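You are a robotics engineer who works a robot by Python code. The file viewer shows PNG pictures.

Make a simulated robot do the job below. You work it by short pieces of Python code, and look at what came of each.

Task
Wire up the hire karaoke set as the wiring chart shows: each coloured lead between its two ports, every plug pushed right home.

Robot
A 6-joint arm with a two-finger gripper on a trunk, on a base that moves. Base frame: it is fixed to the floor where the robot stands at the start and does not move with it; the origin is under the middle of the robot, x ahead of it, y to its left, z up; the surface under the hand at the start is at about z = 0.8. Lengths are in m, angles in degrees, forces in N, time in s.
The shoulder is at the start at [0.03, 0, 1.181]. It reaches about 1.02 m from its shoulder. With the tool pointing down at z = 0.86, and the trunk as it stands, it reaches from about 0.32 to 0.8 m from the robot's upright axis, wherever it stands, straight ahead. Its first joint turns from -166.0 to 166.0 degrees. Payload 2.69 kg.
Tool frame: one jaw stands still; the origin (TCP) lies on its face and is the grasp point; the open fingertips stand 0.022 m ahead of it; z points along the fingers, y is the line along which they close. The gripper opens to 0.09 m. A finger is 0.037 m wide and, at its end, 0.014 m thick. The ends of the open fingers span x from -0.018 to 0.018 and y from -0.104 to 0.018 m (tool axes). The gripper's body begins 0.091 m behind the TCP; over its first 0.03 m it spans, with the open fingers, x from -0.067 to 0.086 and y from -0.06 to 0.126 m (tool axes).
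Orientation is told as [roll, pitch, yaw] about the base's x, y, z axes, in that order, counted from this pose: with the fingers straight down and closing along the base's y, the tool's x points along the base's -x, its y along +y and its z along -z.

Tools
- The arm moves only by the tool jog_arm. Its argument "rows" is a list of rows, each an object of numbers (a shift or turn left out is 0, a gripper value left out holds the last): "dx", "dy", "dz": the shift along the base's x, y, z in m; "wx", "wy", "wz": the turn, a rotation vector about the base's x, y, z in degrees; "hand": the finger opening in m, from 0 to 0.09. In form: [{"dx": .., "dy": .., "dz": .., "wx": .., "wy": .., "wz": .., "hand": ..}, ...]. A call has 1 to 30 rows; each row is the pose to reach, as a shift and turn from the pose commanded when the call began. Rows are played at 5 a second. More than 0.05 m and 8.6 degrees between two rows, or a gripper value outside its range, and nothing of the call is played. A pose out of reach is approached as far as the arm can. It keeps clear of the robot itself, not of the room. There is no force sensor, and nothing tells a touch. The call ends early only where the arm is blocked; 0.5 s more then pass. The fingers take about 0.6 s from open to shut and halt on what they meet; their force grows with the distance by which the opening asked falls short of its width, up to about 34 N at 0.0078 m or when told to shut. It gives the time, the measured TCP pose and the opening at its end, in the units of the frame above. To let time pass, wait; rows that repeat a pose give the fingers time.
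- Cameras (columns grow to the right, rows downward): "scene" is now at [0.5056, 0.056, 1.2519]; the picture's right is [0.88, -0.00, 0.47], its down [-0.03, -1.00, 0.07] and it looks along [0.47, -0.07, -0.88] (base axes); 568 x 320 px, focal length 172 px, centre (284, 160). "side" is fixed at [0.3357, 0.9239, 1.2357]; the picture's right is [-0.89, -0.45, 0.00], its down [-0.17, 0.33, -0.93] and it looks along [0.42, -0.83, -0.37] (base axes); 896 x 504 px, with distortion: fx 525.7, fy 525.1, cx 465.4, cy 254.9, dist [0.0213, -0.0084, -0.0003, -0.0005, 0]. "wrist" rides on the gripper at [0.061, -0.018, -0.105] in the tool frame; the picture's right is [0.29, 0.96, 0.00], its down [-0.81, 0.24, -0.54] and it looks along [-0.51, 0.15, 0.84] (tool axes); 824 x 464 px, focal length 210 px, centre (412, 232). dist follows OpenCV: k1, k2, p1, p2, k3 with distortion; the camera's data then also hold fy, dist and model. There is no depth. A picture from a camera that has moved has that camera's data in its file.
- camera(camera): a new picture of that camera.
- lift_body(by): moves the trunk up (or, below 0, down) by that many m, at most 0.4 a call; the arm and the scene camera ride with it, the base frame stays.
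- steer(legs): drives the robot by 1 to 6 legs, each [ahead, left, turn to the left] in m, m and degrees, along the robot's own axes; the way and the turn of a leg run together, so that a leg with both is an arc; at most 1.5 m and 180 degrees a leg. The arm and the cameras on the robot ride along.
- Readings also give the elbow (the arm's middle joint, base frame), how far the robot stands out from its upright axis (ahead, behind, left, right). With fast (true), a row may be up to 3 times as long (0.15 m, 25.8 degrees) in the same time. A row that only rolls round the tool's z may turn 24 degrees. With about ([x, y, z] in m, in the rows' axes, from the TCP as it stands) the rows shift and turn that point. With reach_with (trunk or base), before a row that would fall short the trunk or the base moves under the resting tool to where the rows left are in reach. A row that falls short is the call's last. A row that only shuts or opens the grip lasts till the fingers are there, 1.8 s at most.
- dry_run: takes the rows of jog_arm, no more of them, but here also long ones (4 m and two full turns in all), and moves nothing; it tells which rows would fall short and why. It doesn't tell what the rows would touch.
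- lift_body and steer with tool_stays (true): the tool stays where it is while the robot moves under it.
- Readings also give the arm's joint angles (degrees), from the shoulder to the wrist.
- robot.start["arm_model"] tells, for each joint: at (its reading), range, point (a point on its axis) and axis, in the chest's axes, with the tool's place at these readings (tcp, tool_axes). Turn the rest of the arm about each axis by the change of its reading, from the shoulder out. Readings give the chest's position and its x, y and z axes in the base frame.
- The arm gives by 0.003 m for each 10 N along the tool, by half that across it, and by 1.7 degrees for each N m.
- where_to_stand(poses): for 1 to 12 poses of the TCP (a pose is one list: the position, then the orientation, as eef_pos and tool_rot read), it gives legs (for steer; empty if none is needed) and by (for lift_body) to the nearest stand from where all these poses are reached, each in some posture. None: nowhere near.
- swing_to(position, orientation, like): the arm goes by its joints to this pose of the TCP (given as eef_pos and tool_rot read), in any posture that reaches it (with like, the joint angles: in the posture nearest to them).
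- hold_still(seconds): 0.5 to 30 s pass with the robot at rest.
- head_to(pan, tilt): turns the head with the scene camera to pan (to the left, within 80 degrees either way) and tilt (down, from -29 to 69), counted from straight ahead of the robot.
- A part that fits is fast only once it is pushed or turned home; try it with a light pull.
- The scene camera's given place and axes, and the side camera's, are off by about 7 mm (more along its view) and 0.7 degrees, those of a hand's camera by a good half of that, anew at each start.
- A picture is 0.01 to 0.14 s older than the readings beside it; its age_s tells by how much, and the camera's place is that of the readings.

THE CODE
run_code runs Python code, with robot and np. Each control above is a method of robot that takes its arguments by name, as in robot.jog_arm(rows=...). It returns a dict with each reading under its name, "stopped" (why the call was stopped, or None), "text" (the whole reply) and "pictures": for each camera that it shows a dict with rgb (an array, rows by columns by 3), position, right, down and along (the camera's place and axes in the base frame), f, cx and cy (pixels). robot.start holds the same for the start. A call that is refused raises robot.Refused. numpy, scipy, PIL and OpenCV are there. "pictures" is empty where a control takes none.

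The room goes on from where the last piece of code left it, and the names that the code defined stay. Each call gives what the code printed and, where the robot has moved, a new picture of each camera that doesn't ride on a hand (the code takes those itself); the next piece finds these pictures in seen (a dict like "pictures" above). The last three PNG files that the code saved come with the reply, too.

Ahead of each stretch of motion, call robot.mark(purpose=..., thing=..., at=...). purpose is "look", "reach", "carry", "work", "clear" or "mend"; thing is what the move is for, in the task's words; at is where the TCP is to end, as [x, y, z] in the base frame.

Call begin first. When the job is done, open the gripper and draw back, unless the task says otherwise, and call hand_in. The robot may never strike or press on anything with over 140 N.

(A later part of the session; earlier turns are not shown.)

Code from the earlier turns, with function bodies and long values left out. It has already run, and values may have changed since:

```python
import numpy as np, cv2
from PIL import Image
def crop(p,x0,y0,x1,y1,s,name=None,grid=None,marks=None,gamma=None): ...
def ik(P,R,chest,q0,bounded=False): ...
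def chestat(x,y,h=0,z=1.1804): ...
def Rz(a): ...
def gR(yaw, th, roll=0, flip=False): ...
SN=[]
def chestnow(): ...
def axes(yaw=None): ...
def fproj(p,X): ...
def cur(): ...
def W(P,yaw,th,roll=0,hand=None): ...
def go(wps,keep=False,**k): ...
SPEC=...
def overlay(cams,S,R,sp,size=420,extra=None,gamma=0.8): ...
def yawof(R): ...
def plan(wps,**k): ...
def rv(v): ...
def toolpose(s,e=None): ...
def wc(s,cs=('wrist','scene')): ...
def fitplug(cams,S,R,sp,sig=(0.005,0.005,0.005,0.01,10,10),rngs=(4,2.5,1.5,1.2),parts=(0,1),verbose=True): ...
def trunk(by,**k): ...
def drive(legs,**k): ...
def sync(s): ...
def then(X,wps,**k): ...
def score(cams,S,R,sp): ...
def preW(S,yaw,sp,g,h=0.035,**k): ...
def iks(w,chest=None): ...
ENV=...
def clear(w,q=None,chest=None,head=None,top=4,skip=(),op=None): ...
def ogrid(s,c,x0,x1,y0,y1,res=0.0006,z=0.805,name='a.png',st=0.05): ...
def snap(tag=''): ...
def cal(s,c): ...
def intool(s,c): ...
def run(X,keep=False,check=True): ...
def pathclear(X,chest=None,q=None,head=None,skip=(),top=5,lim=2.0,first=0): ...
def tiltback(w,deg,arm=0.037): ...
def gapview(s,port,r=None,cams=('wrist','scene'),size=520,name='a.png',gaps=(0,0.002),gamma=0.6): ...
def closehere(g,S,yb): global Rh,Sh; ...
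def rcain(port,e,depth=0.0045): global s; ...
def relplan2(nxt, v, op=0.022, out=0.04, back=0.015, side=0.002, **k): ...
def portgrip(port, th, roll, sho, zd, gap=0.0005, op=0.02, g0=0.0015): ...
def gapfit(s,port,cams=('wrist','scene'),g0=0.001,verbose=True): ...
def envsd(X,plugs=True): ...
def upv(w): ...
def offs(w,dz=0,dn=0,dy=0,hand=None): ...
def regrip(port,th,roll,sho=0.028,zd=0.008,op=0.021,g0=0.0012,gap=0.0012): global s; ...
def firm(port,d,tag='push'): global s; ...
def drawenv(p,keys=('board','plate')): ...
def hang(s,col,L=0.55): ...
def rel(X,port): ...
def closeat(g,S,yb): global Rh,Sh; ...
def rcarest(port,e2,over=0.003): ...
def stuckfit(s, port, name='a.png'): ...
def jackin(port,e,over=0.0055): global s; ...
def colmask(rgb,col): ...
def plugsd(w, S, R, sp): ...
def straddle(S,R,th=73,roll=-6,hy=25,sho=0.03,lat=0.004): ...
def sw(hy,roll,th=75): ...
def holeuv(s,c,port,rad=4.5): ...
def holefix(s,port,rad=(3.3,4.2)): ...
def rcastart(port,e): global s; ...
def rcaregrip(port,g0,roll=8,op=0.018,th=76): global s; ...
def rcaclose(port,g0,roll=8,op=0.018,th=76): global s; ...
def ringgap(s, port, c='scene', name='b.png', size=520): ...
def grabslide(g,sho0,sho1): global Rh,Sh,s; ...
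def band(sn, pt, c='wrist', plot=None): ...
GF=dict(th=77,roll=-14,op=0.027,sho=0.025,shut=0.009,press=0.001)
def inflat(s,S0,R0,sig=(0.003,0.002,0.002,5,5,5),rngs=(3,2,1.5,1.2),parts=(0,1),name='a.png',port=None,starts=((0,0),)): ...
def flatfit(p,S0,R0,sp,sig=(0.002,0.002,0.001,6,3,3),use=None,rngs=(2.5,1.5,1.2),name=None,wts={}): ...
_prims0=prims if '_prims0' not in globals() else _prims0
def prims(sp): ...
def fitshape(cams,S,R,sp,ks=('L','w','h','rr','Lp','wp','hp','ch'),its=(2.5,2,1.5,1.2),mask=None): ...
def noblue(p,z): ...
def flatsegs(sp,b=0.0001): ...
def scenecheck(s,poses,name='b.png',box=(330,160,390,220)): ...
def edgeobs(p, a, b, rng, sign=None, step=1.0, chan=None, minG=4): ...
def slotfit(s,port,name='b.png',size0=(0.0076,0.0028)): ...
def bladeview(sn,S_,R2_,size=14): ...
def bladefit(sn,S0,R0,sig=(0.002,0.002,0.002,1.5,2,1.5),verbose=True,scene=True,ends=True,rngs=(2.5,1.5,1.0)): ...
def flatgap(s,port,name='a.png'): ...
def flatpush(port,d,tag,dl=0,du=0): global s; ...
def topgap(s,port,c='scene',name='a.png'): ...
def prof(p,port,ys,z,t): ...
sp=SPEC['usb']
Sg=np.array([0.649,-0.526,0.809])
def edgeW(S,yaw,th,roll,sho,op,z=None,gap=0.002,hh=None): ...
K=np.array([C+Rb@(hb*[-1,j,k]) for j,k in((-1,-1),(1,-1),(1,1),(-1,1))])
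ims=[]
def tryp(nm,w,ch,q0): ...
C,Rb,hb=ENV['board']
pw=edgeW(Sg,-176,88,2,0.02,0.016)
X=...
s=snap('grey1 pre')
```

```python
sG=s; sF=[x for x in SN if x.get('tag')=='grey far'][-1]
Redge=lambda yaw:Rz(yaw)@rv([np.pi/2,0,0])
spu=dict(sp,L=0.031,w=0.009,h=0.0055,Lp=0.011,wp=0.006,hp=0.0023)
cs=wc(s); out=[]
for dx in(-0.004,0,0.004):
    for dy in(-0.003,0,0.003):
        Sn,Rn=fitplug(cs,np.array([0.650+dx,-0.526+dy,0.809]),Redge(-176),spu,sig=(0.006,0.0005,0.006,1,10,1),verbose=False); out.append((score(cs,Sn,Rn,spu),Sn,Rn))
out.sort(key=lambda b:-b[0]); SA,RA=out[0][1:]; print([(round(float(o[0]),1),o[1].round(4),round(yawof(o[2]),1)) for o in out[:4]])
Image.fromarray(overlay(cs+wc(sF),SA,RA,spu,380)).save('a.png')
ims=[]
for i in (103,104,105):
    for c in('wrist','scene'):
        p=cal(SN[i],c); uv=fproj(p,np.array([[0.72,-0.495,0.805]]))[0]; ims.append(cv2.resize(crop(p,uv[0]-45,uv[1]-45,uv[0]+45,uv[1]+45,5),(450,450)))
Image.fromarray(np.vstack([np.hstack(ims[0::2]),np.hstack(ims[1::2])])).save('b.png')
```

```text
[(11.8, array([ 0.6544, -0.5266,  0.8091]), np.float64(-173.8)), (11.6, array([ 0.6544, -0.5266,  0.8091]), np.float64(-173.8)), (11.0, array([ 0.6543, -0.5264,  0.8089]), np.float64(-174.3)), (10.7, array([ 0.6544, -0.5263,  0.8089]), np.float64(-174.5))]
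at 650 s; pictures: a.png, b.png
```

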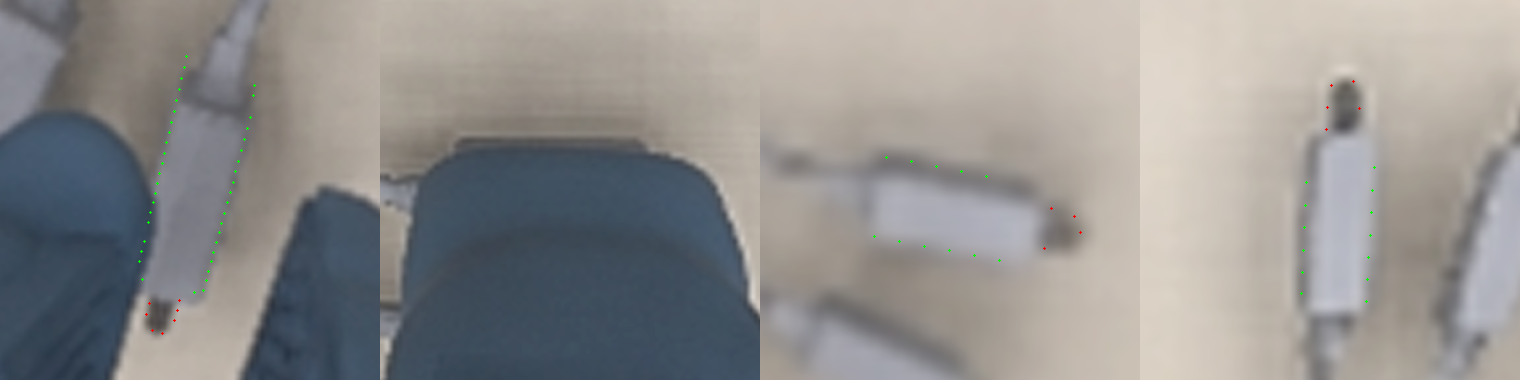

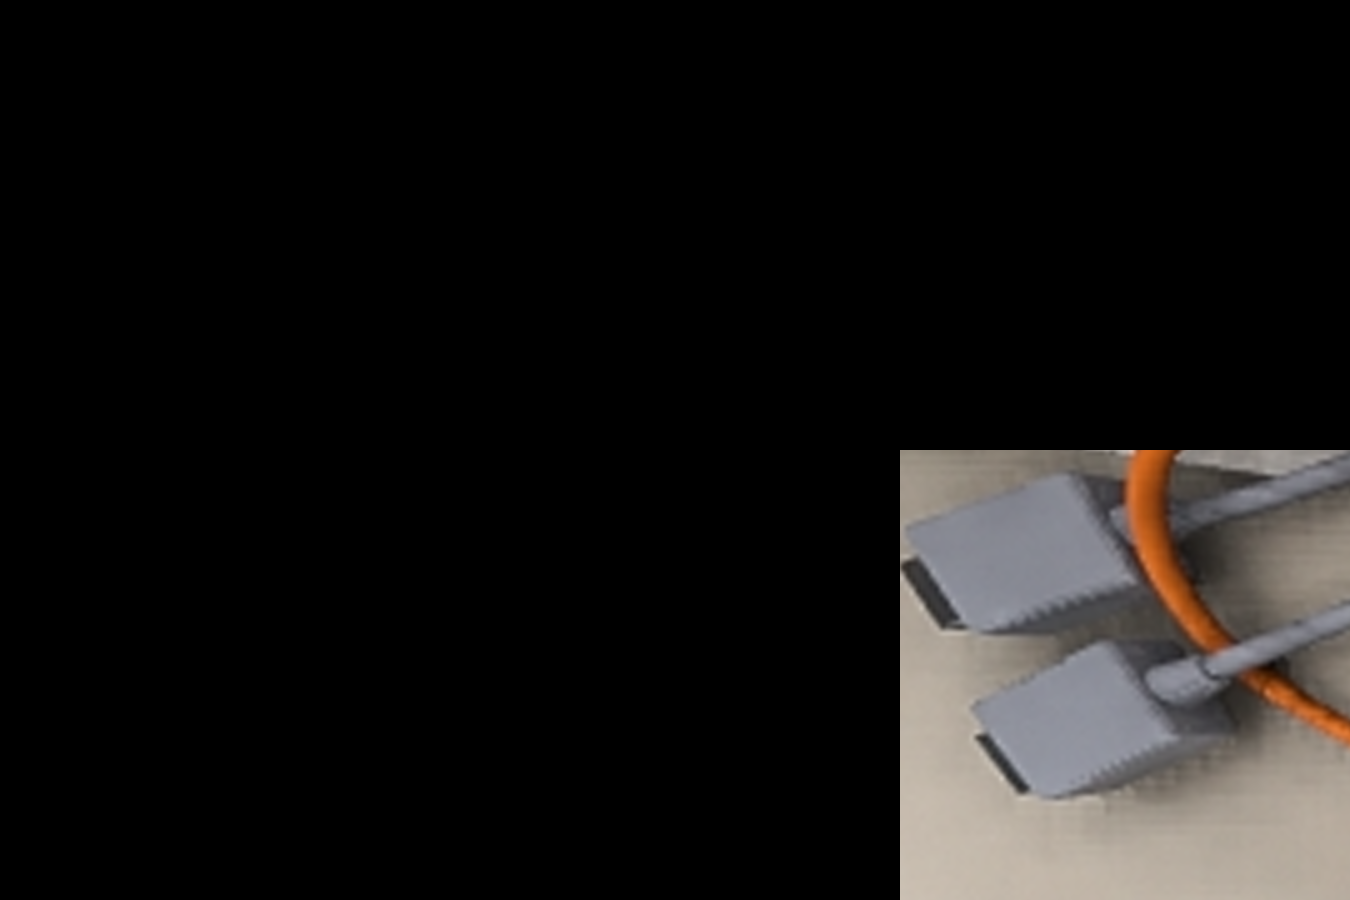

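```python
SPEC['usb'].update(L=0.031,w=0.0084,h=0.0049,Lp=0.0115,wp=0.006,hp=0.0022); sp=SPEC['usb']
S=np.array([0.6535,-0.5266,0.8084]); sync(s)
A=edgeW(S,-175,89,-1.5,0.017,0.016,gap=0.002); G=edgeW(S,-175,89,-1.5,0.017,0.016,z=A[2]-0.0025,gap=0.0003); A0=A.copy(); A0[2]+=0.02
X=plan([A0,A],v=[0.06,0.05],w=20,ta=0.3); X[:,6]=0.016; rows=[A*0.4+G*0.6]
for h in(0.011,0.004,0.0,0.0):
    q=G.copy(); q[6]=h; rows.append(q)
X=np.vstack([X,rows]); print(pathclear(X,skip=('table',)))
r=run(X,keep=True); s=snap('grey1 held'); crop(cal(s,'wrist'),360,170,450,260,8,'a.png',gamma=0.8)
```

```text
rows 10 ok True qmin [ 18.  35. 115.  -4.  24. 154.] qmax [ 20.  39. 117.   2.  32. 162.] step [1. 1. 1. 3. 3. 4.] end [ 18.  39. 117.  -4.  24. 162.] err 0.0
 clear [(8.9, 'body', 'board', 6), (15.8, 'mov', 'board', 6), (36.8, 'cam', 'board', 2), (39.8, 'mov', 'plate', 5), (51.3, 'j5', 'board', 6)]
True
t 652.5 P [0.6696, -0.5275, 0.8304] err(n,l,u) mm [-1.5  2.5  9.1] ang err [0.3 0.7 0.7] w 0.0088 q [ 18.  38. 118.  -2.  24. 159.] chest z 1.0976
at 653 s; pictures: scene, side, a.png
```

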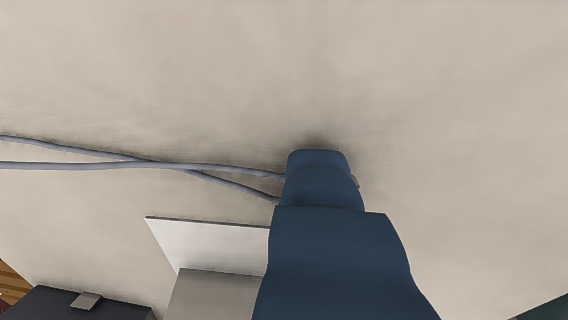

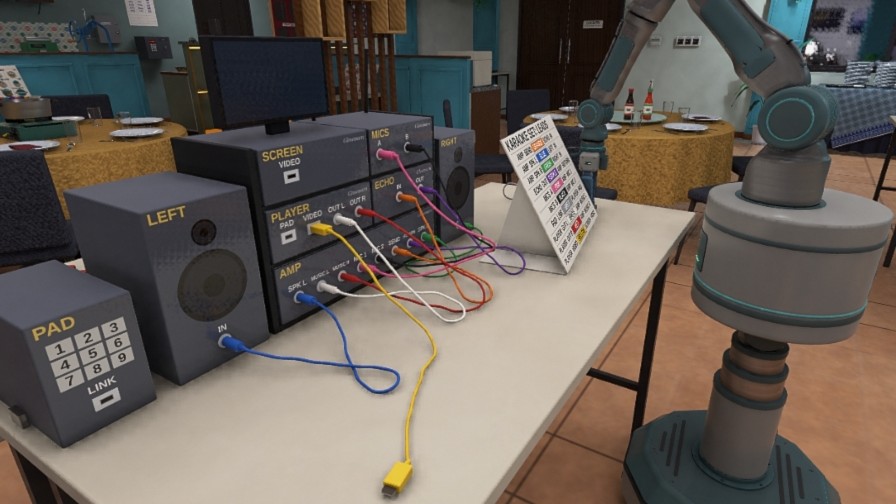

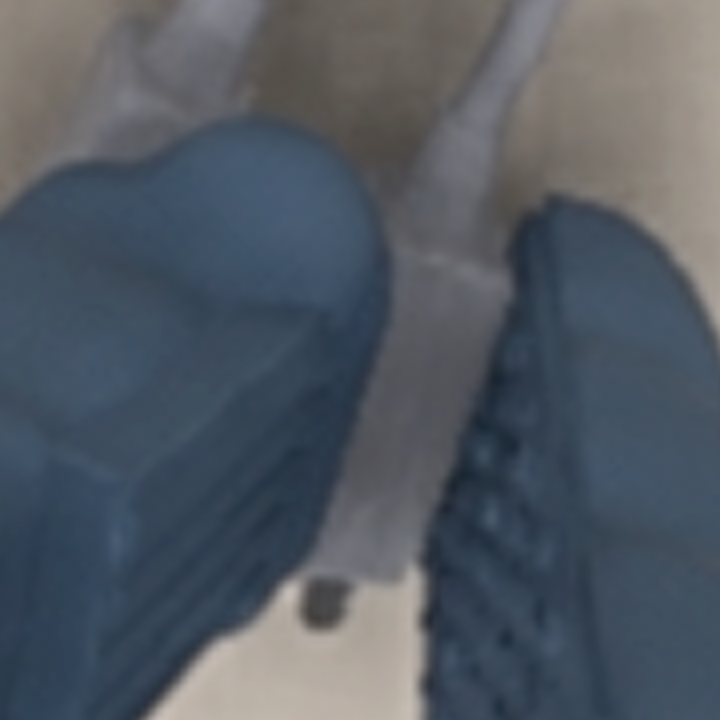

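```python
i0=len(SN)-1; c=cur()[0]; w1=c.copy(); w1[:3]=[0.6696,-0.5285,0.838]; w2=w1.copy(); w2[:3]=[0.660,-0.545,0.86]; w2[3]+=3; w2[5]=2
robot.mark(purpose='carry',thing='first plug of the grey lead',at=[0.66,-0.545,0.86])
go([w1,w2],v=0.06,ta=0.3); s=snap('grey1 lifted'); Image.fromarray(np.hstack([crop(cal(x,'wrist'),360,170,450,260,7,gamma=0.8) for x in(SN[i0],s)])).save('a.png'); Image.fromarray(s['wrist']['rgb']).save('c.png')
```

```text
t 654.0 P [0.6584, -0.5447, 0.8595] err(n,l,u) mm [-1.6  0.1 -0.5] ang err [-0.2 -0.  -0.3] w 0.0088 q [ 21.  34. 118.   2.  30. 150.] chest z 1.0978
at 654 s; pictures: scene, side, a.png, c.png
```

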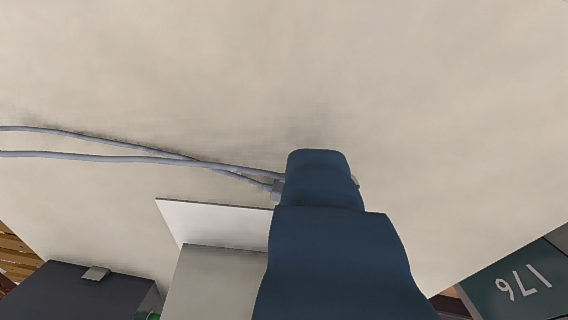

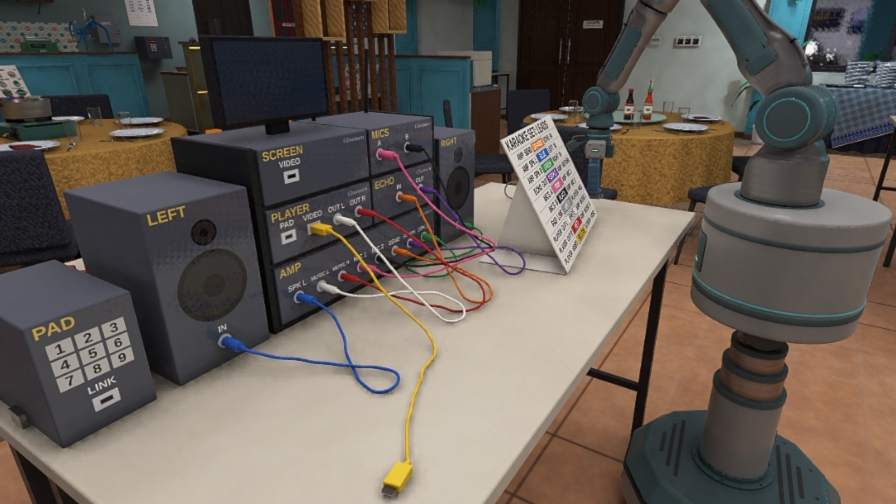

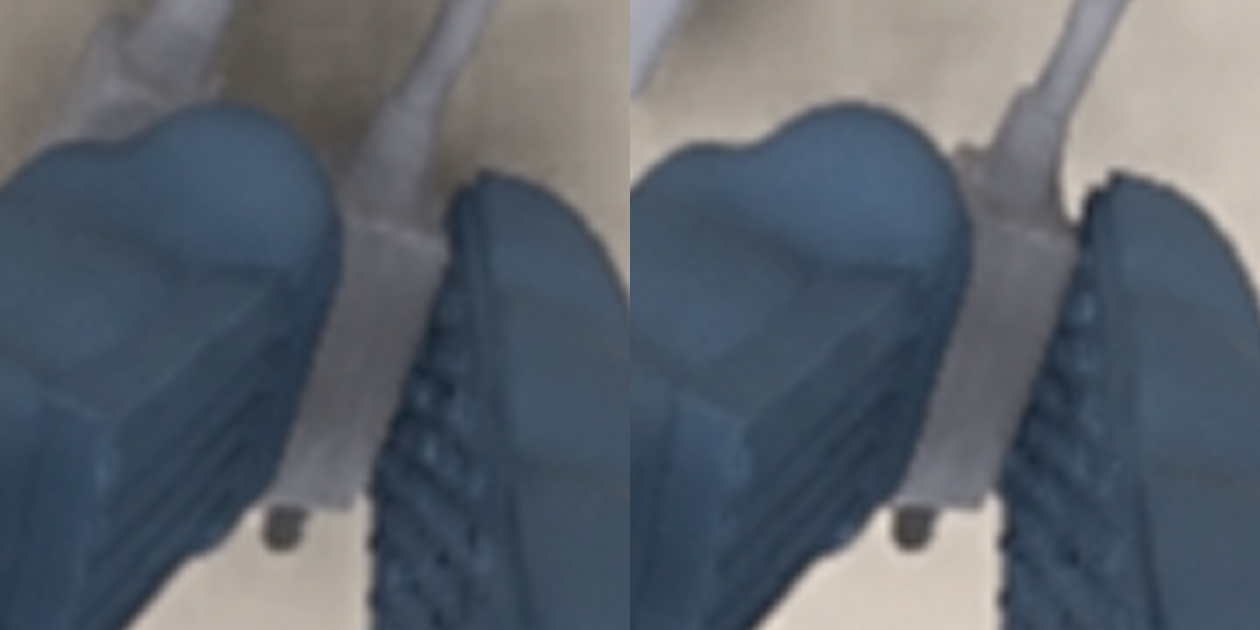

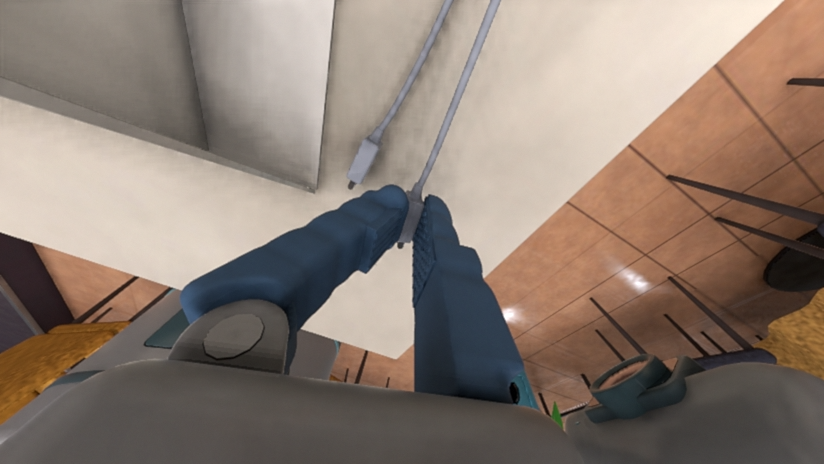

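```python
P_,R_=toolpose(SN[i0]); Sh0=R_.T@(np.array([0.6535,-0.5245,0.8084])-P_); Rh0=R_.T@Redge(-175); print(Sh0)
pw_=intool(s,'wrist'); ps_=intool(s,'scene'); ims=[]
for dr in (0,12,24):
    # plug rolled about its upper edge on the fixed face
    Rn=Rh0@rv([np.radians(-dr),0,0]); top=np.array([Sh0[0],-sp['h']-0.0002,Sh0[2]-sp['w']]); up=Rn[:,1]*np.sign(-Rn[2,1]); Sn=top-up*sp['w']
    row=[]
    for p,box in((pw_,(385,178,435,258)),(ps_,(330,145,380,225))):
        im=np.ascontiguousarray(crop(p,*box,7,gamma=0.8))
        for k,pr in enumerate(_prims0(sp)[:2]):
            uv=((fproj(p,Sn+pr@Rn.T)-box[:2]+0.5)*7-0.5).round().astype(int)
            for i in range(8):
                for j in range(i):
                    if bin(i^j).count('1')==1: cv2.line(im,tuple(map(int,uv[i])),tuple(map(int,uv[j])),(0,255,0) if k==0 else (255,0,0),1)
        row.append(im)
    ims.append(np.hstack(row)); print(dr,Sn.round(4),up.round(2))
Image.fromarray(np.hstack(ims)).save('a.png')
wps=[W([0.61,-0.575,0.96],-150,88,4),W([0.585,-0.57,1.12],-95,80,4),W([0.58,-0.555,1.28],-40,62,2),W([0.58,-0.54,1.44],-8,42,0)]
X=plan(wps,v=[0.12,0.16,0.13,0.09],w=45); print(pathclear(X))
```

```text
[-0.0159 -0.0044  0.0222]
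0 [-0.0158 -0.0052  0.0222] [-0.01  0.01 -1.  ]
12 [-0.0158 -0.007   0.022 ] [-0.01  0.22 -0.98]
24 [-0.0158 -0.0086  0.0214] [-0.01  0.42 -0.91]
rows 29 ok True qmin [ 17. -25. 103. -19.  30. -32.] qmax [ 36.  34. 119.  24.  63. 150.] step [ 3.  3.  2.  6.  4. 10.] end [ 36. -25. 103.  24.  60. -32.] err 0.0
 clear [(40.9, 'fix', 'table', 0), (43.0, 'body', 'board', 0), (46.2, 'cam', 'board', 0), (46.3, 'mov', 'board', 0), (49.7, 'mov', 'table', 0)]
True
at 654 s; pictures: none, as the robot has not moved
```

```python
Image.fromarray(np.hstack(ims)).save('b.png'); print(np.hstack(ims).shape)
```

```text
(560, 2100, 3)
at 654 s; pictures: none, as the robot has not moved
```

```python
Image.fromarray(cv2.resize(np.hstack(ims),None,fx=0.75,fy=0.75,interpolation=cv2.INTER_AREA)).save('b.png')
```

```text
at 654 s; pictures: b.png
```

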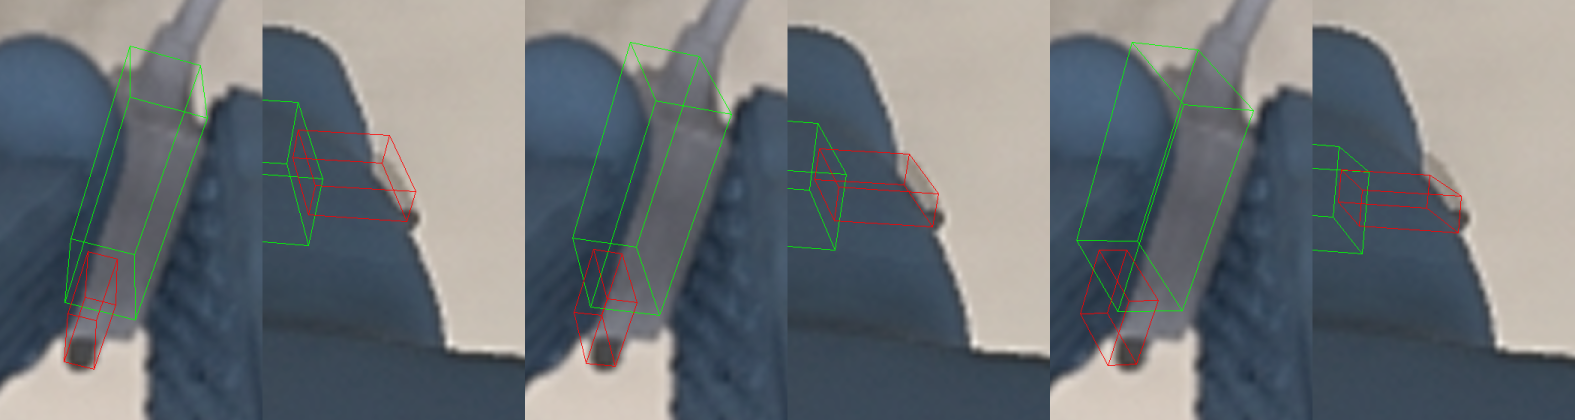

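```python
wps=[W([0.635,-0.575,0.96],-150,88,4),W([0.645,-0.575,1.12],-100,82,4),W([0.675,-0.555,1.27],-45,62,2),W([0.69,-0.535,1.36],-15,48,0)]
X=plan(wps,v=[0.12,0.17,0.15,0.09],w=48); wc_=W([0.58,-0.55,1.43],-5,42,0)
Y=then(X,[wc_],v=0.10,ta=1.45)[len(X):]; ok=pathclear(np.vstack([X,Y])); print(len(X),len(Y))
if ok:
    robot.mark(purpose='carry',thing='grey lead, lifted to carry it past the chart',at=[0.58,-0.55,1.43])
    run(np.vstack([X,Y])); s=snap('grey hang'); print(s['r']['width']); crop(cal(s,'side'),480,0,720,300,3,'a.png',grid=50); Image.fromarray(np.hstack([crop(cal(x,'wrist'),360,170,450,260,7,gamma=0.8) for x in(SN[i0+1],s)])).save('b.png')
```

```text
rows 38 ok True qmin [ 13. -23. 102. -20.  30. -40.] qmax [ 40.  34. 118.  29.  67. 150.] step [3. 3. 2. 6. 4. 9.] end [ 40. -23. 104.  29.  61. -40.] err 0.0
 clear [(41.1, 'fix', 'table', 0), (42.5, 'body', 'board', 0), (46.1, 'mov', 'board', 0), (46.3, 'cam', 'board', 0), (49.9, 'mov', 'table', 0)]
24 14
t 663.9 P [0.5811, -0.5508, 1.4305] err(n,l,u) mm [ 1.2 -0.7  0.5] ang err [-0.4  0.1  0.4] w 0.0088 q [ 40. -23. 103.  28.  61. -40.] chest z 1.0976
0.0088
at 665 s; pictures: scene, side, a.png, b.png
```

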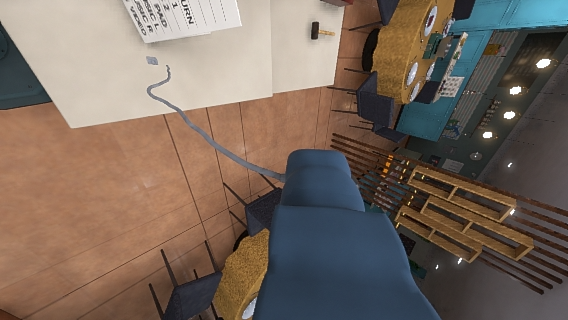

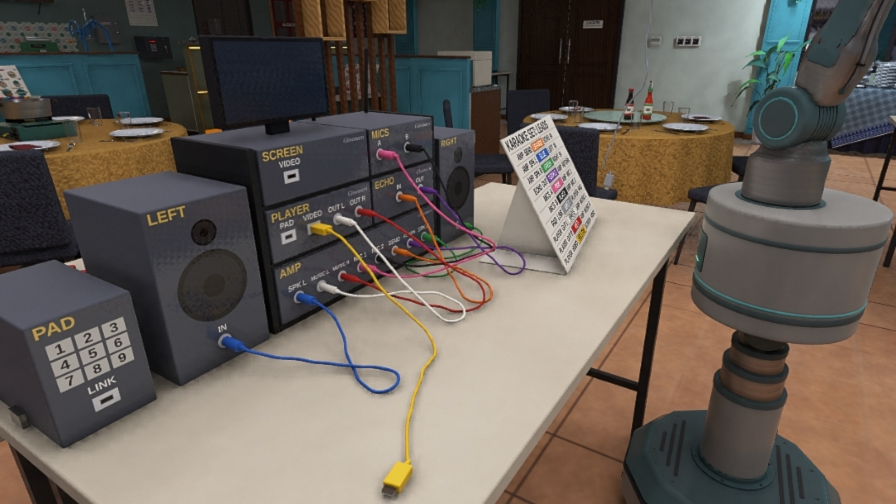

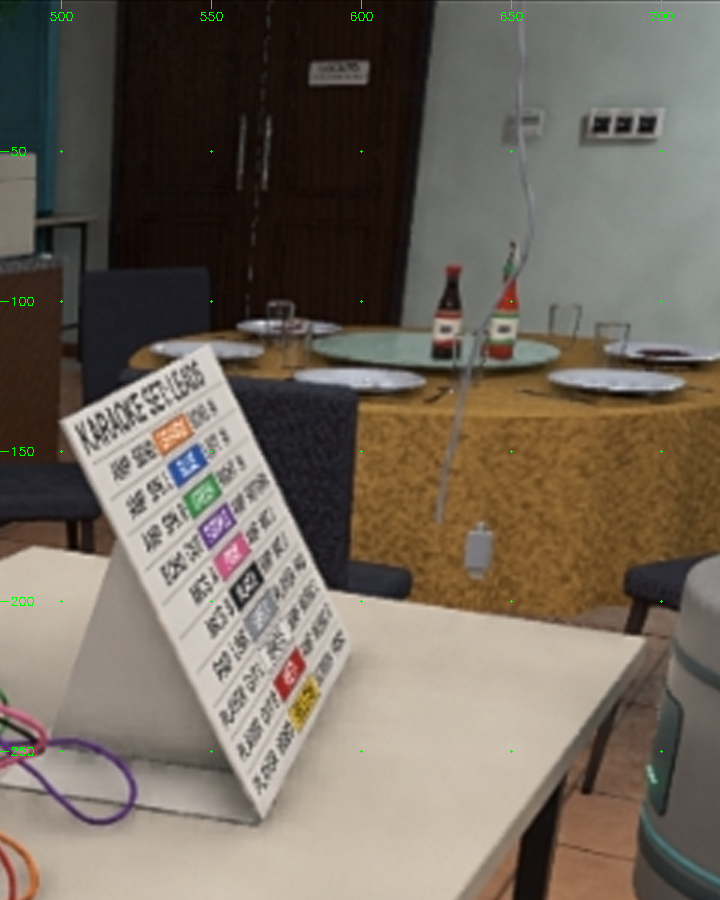

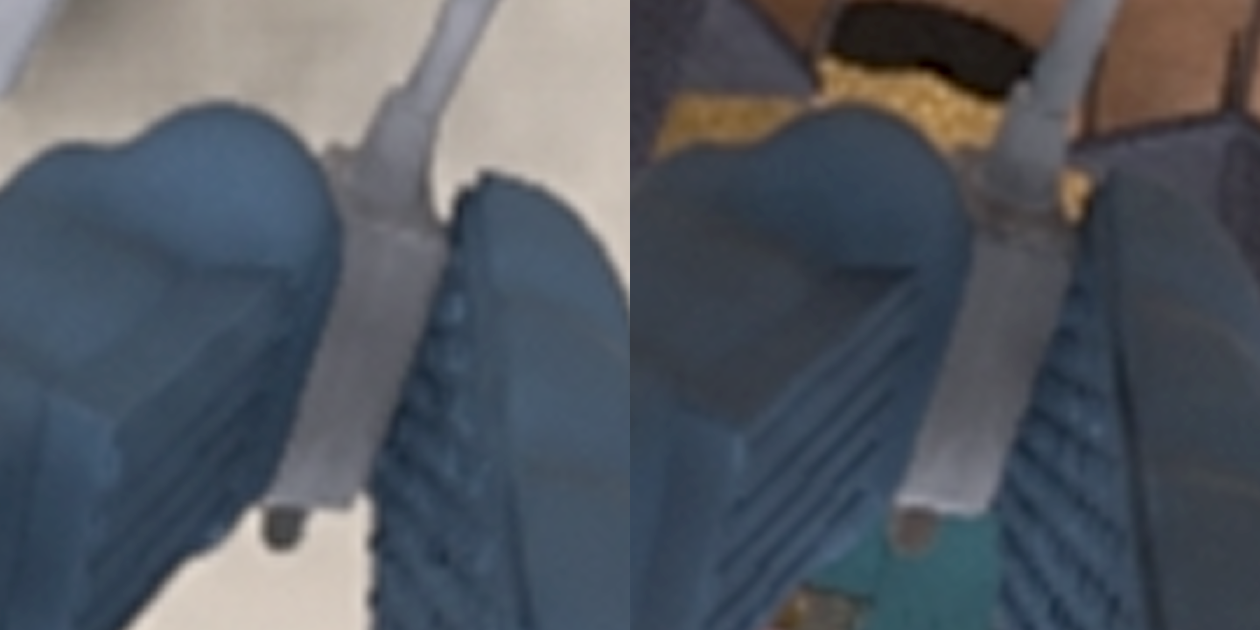

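```python
ims=[]; pS=cal(s,'side')
for k in range(8):
    p=robot.camera(camera='side')['pictures']['side']; ims.append(crop(p,570,140,660,220,2.2))
Image.fromarray(np.hstack(ims)).save('a.png')
print([ (x,fproj(pS,np.array([x,-0.55,0.88])).round(0)) for x in(0.48,0.53,0.58,0.63)],fproj(pS,np.array([0.55,-0.55,0.85])))
```

```text
[(0.48, array([661., 187.])), (0.53, array([642., 185.])), (0.58, array([623., 183.])), (0.63, array([605., 181.]))] [633.0544 194.6722]
at 669 s; pictures: a.png
```

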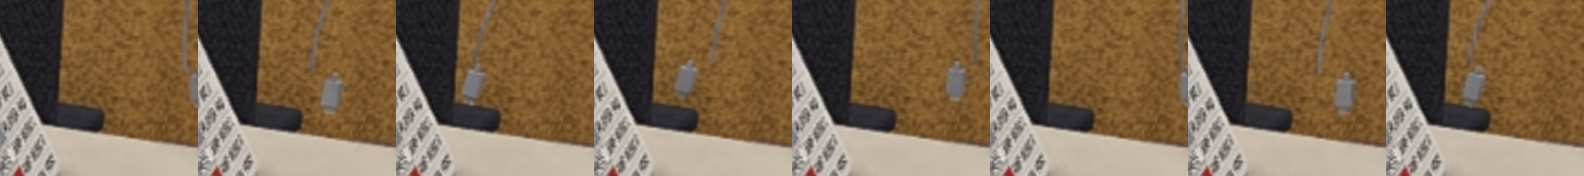

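```python
w=W([0.565,-0.55,1.515],-5,36,0); X=plan([w],v=0.09,ta=0.7); ok=pathclear(X)
if ok:
    robot.mark(purpose='carry',thing='grey lead, past the chart to the left side',at=[0.58,0.29,1.515])
    run(X); drive([[0.017,0.835,0]]); s=snap('grey drv'); print(s['r']['width']); Image.fromarray(s['wrist']['rgb']).save('c.png')
```

```text
rows 9 ok True qmin [ 39. -23.  92.  28.  60. -40.] qmax [ 44. -23. 103.  34.  67. -39.] step [1. 0. 2. 1. 1. 1.] end [ 44. -23.  92.  34.  67. -40.] err 0.0
 clear [(321.3, 'upper', 'table', 8), (334.2, 'fix', 'wedge', 0), (348.4, 'mov', 'wedge', 0), (397.0, 'fix', 'board', 0), (412.5, 'head', 'wedge', 0)]
t 671.9 P [0.564, -0.5497, 1.5149] err(n,l,u) mm [-1.   0.2 -0.1] ang err [ 0.5  0.1 -0. ] w 0.0088 q [ 45. -23.  92.  34.  68. -41.] chest z 1.0976
t 676.8 P [0.5769, 0.3092, 1.5146] rot [0.2, -53.9, -3.9] w 0.0088 q [45.4, -23.0, 0.0, 92.6, 34.6, 68.2, -41.1] base [0.2019, 0.4745, 0.8] chest z 1.0985 stopped None
0.0088
at 678 s; pictures: scene, side, c.png
```

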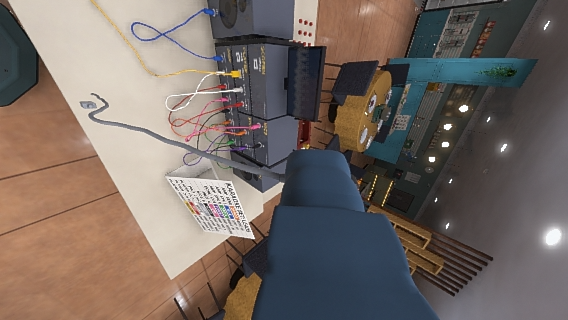

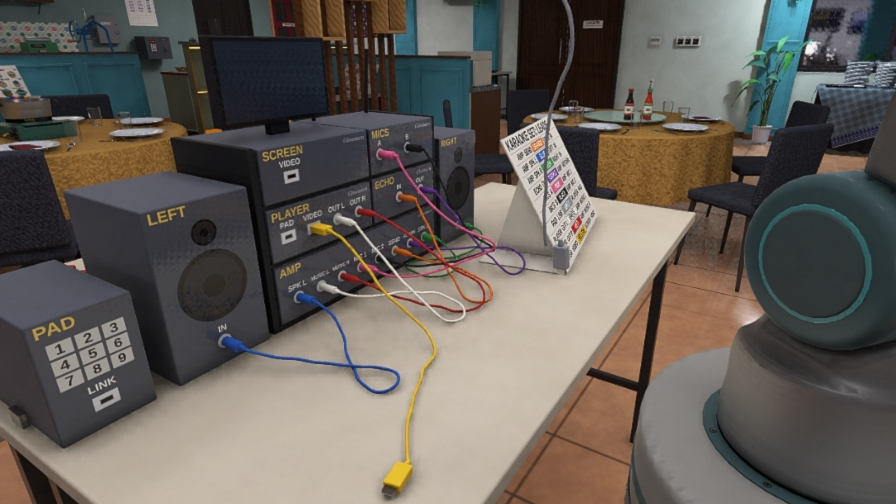

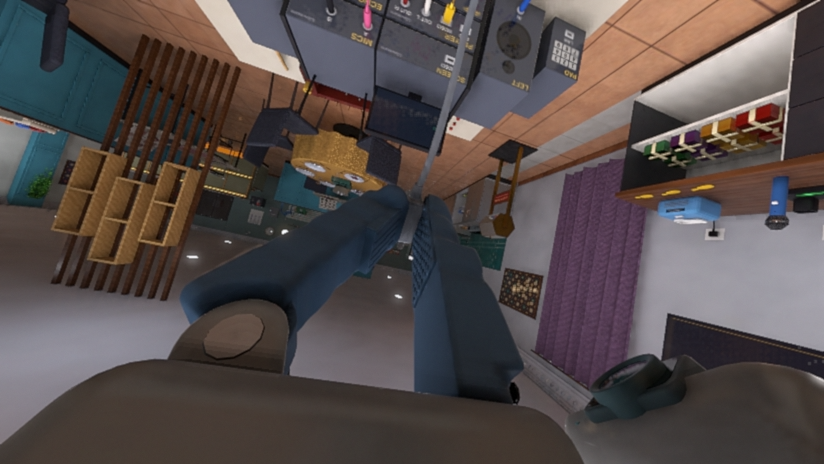

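```python
ims=[]; pC=cal(s,'scene')
for k in range(10):
    p=robot.camera(camera='scene')['pictures']['scene']; pp=dict(pC); pp['rgb']=p['rgb']; pp.pop('f32',None); ims.append(ogrid(s,pp,0.43,0.70,0.15,0.47,res=0.001,z=0.97,name=None))
Image.fromarray(np.vstack([np.hstack(ims[:5]),np.hstack(ims[5:])])).save('a.png')
```

```text
at 683 s; pictures: a.png
```

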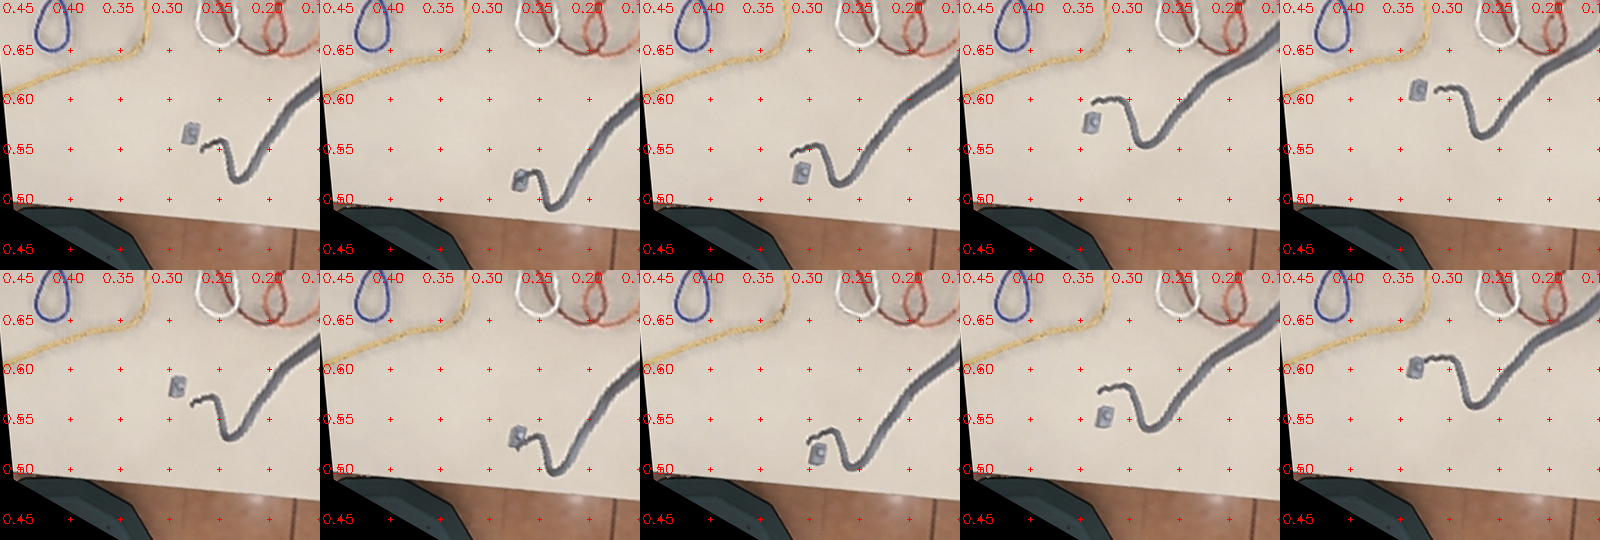

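```python
T0=W([0.842,0.652,1.405],-55,38,0)
X=plan([T0],v=0.2,w=30,ta=1.45)
wps=[W([0.836,0.643,1.35],-55,42,0),W([0.77,0.595,1.31],-52,50,0),W([0.68,0.535,1.21],-42,62,0),W([0.64,0.505,1.09],-25,74,-5)]
Y=then(X,wps,v=[0.03,0.11,0.16,0.16],w=35)[len(X):]; print(pathclear(np.vstack([X,Y])),len(X),len(Y))
wd=W([0.81,0.565,0.83],5,86,-47,0.0); qd,_=ik(wd[:3],gR(*wd[3:6]),chestnow(),np.array([0,50,90,50,50,-40.])); print(qd.round(0),clear(wd,qd,top=6,op=0.009))
```

```text
rows 44 ok True qmin [-32. -24.  42. -53.  38. -41.] qmax [ 45.  33. 129.  35.  98.  86.] step [10.  6.  7. 14.  6. 17.] end [ -6.  -3. 129.  -7.  38.  38.] err 0.0
 clear [(235.4, 'fix', 'mon', 30), (247.9, 'mov', 'mon', 29), (265.4, 'fix', 'table', 43), (271.1, 'mov', 'table', 43), (275.4, 'fix', 'spkL', 40)]
True 19 25
[  9.  56.  93.  59.  58. -56.] [(-2.2, 'mov', 'table'), (15.7, 'fix', 'table'), (46.2, 'body', 'table'), (58.4, 'teal', 'LIN'), (62.9, 'body', 'LIN'), (64.6, 'mov', 'LIN')]
at 683 s; pictures: none, as the robot has not moved
```

```python
robot.mark(purpose='carry',thing='grey lead, laid out in front of the pad',at=[0.64,0.505,1.09])
run(X,keep=True); run(Y); s=snap('grey laid'); print(s['r']['width']); ogrid(s,'side',0.5,1.0,0.3,0.78,res=0.0007,z=0.805,name='a.png'); Image.fromarray(s['wrist']['rgb']).save('c.png')
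```

```text
t 688.6 P [0.8402, 0.6534, 1.4059] err(n,l,u) mm [-1.9  1.2  0.9] ang err [-0.  -0.2  0.2] w 0.0088 q [-33.  32.  44. -53.  98.  78.] chest z 1.0979
t 695.2 P [0.6398, 0.5045, 1.0898] err(n,l,u) mm [-0.2 -0.5 -0.2] ang err [-0.4 -0.1  0.4] w 0.0088 q [ -6.  -3. 129.  -8.  38.  38.] chest z 1.0989
0.0088
at 696 s; pictures: scene, side, a.png, c.png
```

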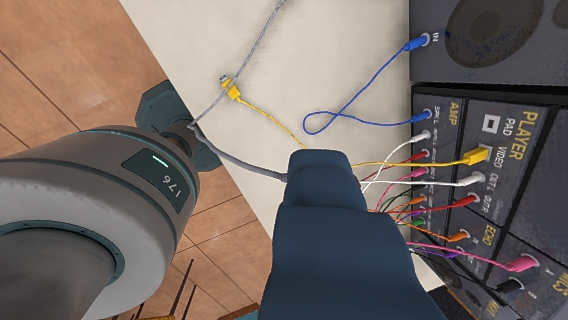

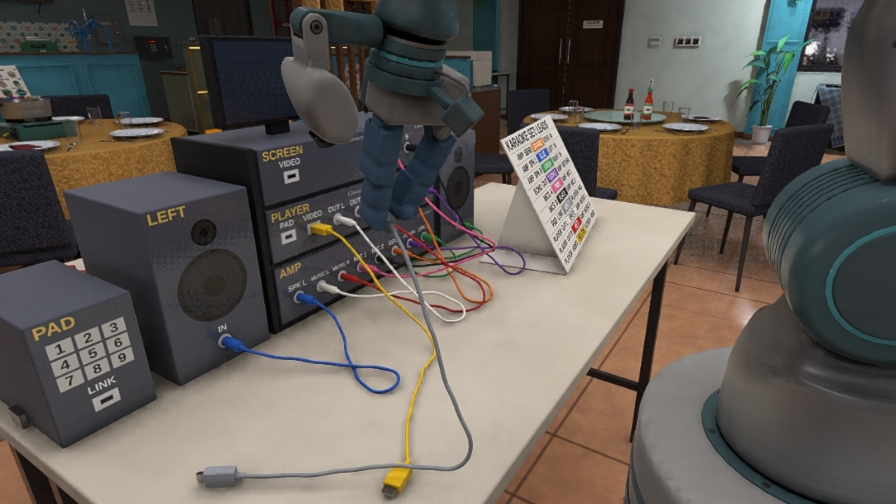

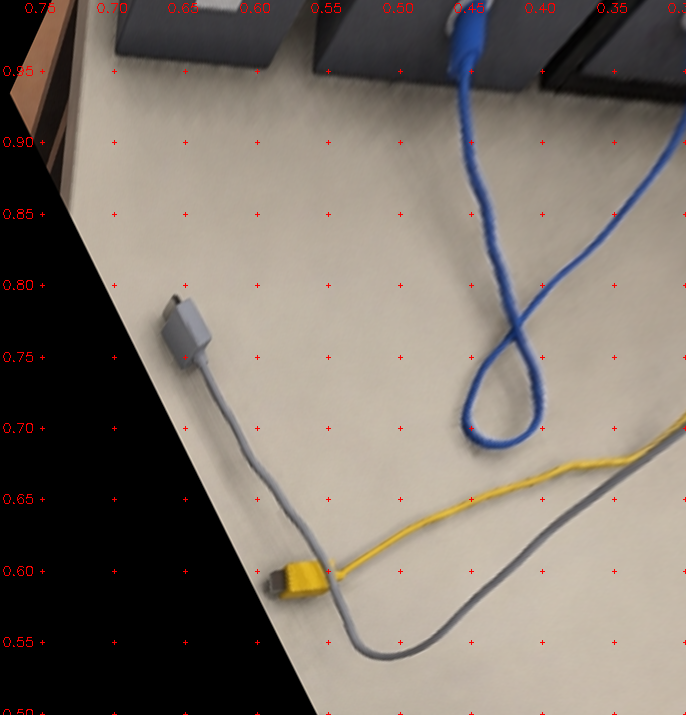

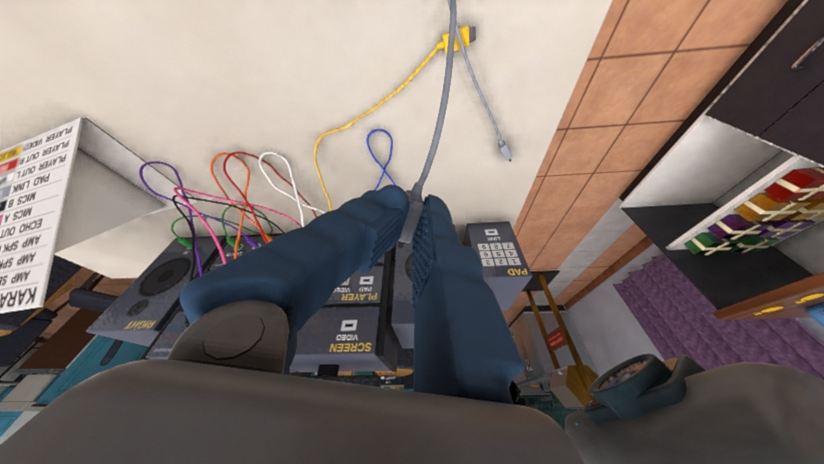

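```python
pw_,pd_=cal(s,'wrist'),cal(s,'side')
Image.fromarray(np.hstack([crop(pw_,485,130,525,170,14,grid=10),crop(pd_,190,452,240,502,11.2,grid=10)])).save('a.png')
cs=[pw_,pd_]; res=[]
for nm,Rf,z in(('flat',lambda y:Rz(y),0.8049),('edge',Redge,0.8084)):
    out=[]
    for dx in(-0.006,0,0.006):
        for dy in(-0.006,0,0.006):
            Sn,Rn=fitplug(cs,np.array([0.78+dx,0.657+dy,z]),Rf(24),sp,sig=(0.008,0.008,0.008,10,8,8),verbose=False); out.append((score(cs,Sn,Rn,sp),Sn,Rn))
    out.sort(key=lambda b:-b[0]); print(nm,out[0][0],out[0][1].round(4),yawof(out[0][2]),out[0][2][2].round(2)); res.append(overlay(cs,out[0][1],out[0][2],sp,380))
Image.fromarray(np.hstack(res)).save('b.png')
```

```text
flat 11.177878 [0.7819 0.6606 0.8004] 28.867310114105457 [-0.02  0.46  0.89]
edge 15.0614 [0.774  0.6594 0.8068] 27.73305748389088 [0.24 0.96 0.12]
at 696 s; pictures: a.png, b.png
```

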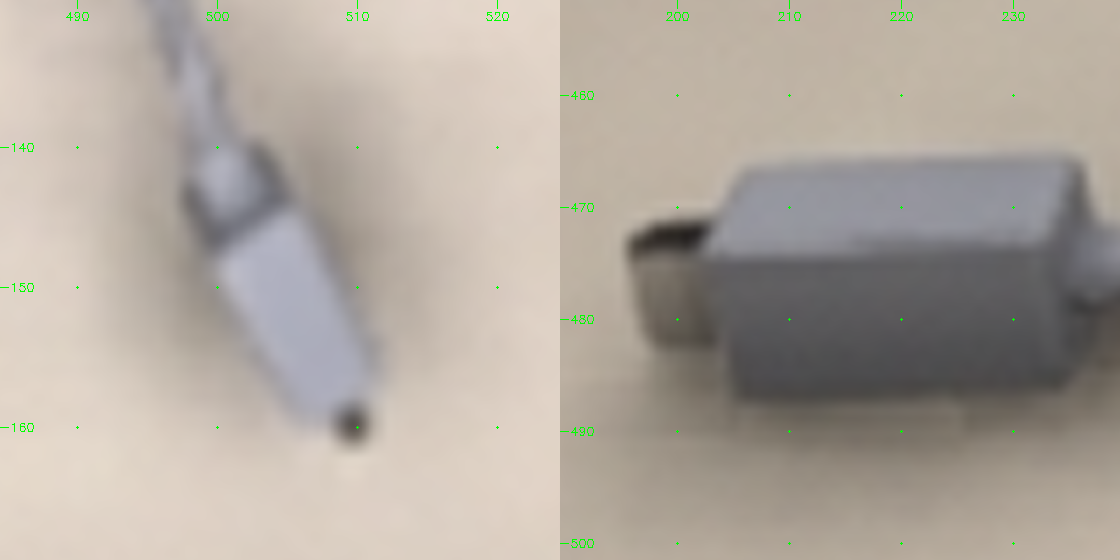

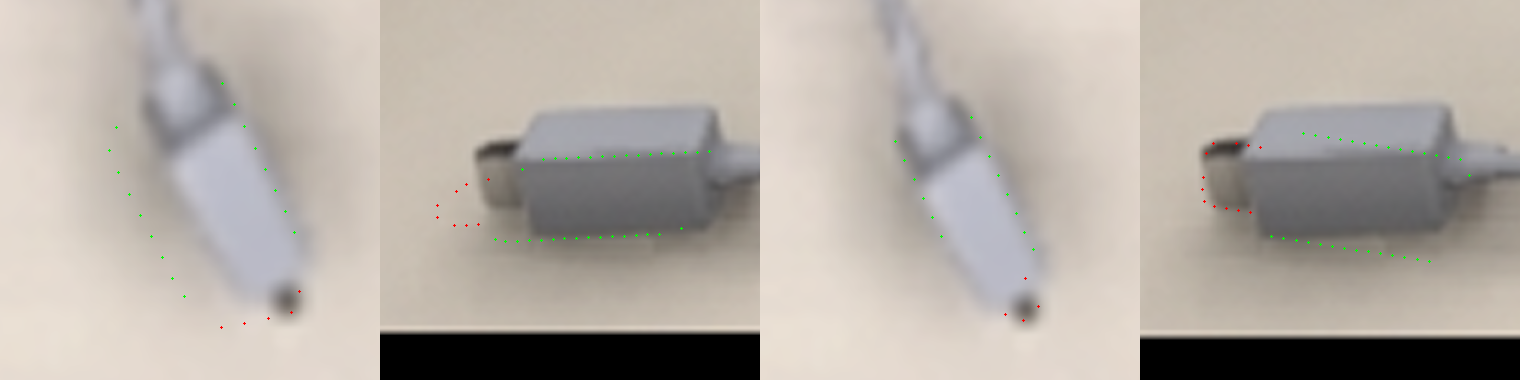

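```python
SPEC['usb'].update(L=0.030,w=0.0092,h=0.0056,Lp=0.009); sp=SPEC['usb']
hd=8; a_,l_,_=axes(hd); wd=W([0.815,0.555,0.8335],hd,87,-47)
w2=wd.copy(); w2[:3]+=[-0.004,0,0.014]
X=plan([W([0.70,0.515,0.975],-10,82,-20),W([0.785,0.545,0.885],5,86,-42),w2,wd],v=[0.16,0.14,0.08,0.04],w=35); X[:,6]=0.0
def dd(r_,u_,op,roll=-47):
    w=wd.copy(); w[:3]+=-l_*r_+[0,0,u_]; w[6]=op; w[5]=roll; return w
rel_=np.array([dd(0.001,0.002,0.014),dd(0.005,0.007,0.021),dd(0.011,0.013,0.026),dd(0.015,0.018,0.026,-44)])
SAexp=np.r_[wd[:2]+a_[:2]*0.016+l_[:2]*0.002,0.8056]; pw=preW(SAexp,hd,sp,GF,h=0.035,near=0)
Z=then(np.vstack([X,rel_]),[dd(0.008,0.034,0.026,-30),pw],v=0.08,w=35); print(pathclear(Z,skip=('table',)),len(Z)); print([clear(x,top=1) for x in Z[len(X)-1:len(X)+6]])
robot.mark(purpose='carry',thing='first plug of the grey lead, laid flat so it can be gripped for its slot',at=[float(v) for v in wd[:3]])
run(Z); s=snap('greyA flat'); Image.fromarray(s['wrist']['rgb']).save('c.png'); crop(cal(s,'side'),150,340,470,504,4,'a.png')
```

```text
rows 28 ok True qmin [ -6.  -3.  88.  -8.  24. -54.] qmax [ 11.  58. 129.  54.  63.  38.] step [ 3.  6.  6. 12.  8. 17.] end [ -1.  41. 107.  39.  24. -39.] err 0.0
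 clear [(48.2, 'j5', 'stack', 18), (54.0, 'mov', 'LIN', 18), (55.4, 'teal', 'LIN', 15), (56.6, 'j5', 'spkL', 21), (57.6, 'body', 'LIN', 15)]
True 28
[[(2.2, 'mov', 'table')], [(-0.2, 'mov', 'table')], [(-0.9, 'mov', 'table')], [(1.5, 'mov', 'table')], [(7.6, 'mov', 'table')], [(9.4, 'mov', 'table')], [(14.8, 'mov', 'table')]]
t 701.6 P [0.8035, 0.5556, 0.8627] err(n,l,u) mm [-1.3  1.8  1. ] ang err [ 0.2 -0.2 -0.3] w 0.0261 q [ -1.  40. 108.  40.  24. -40.] chest z 1.0978
at 702 s; pictures: scene, side, c.png, a.png
```

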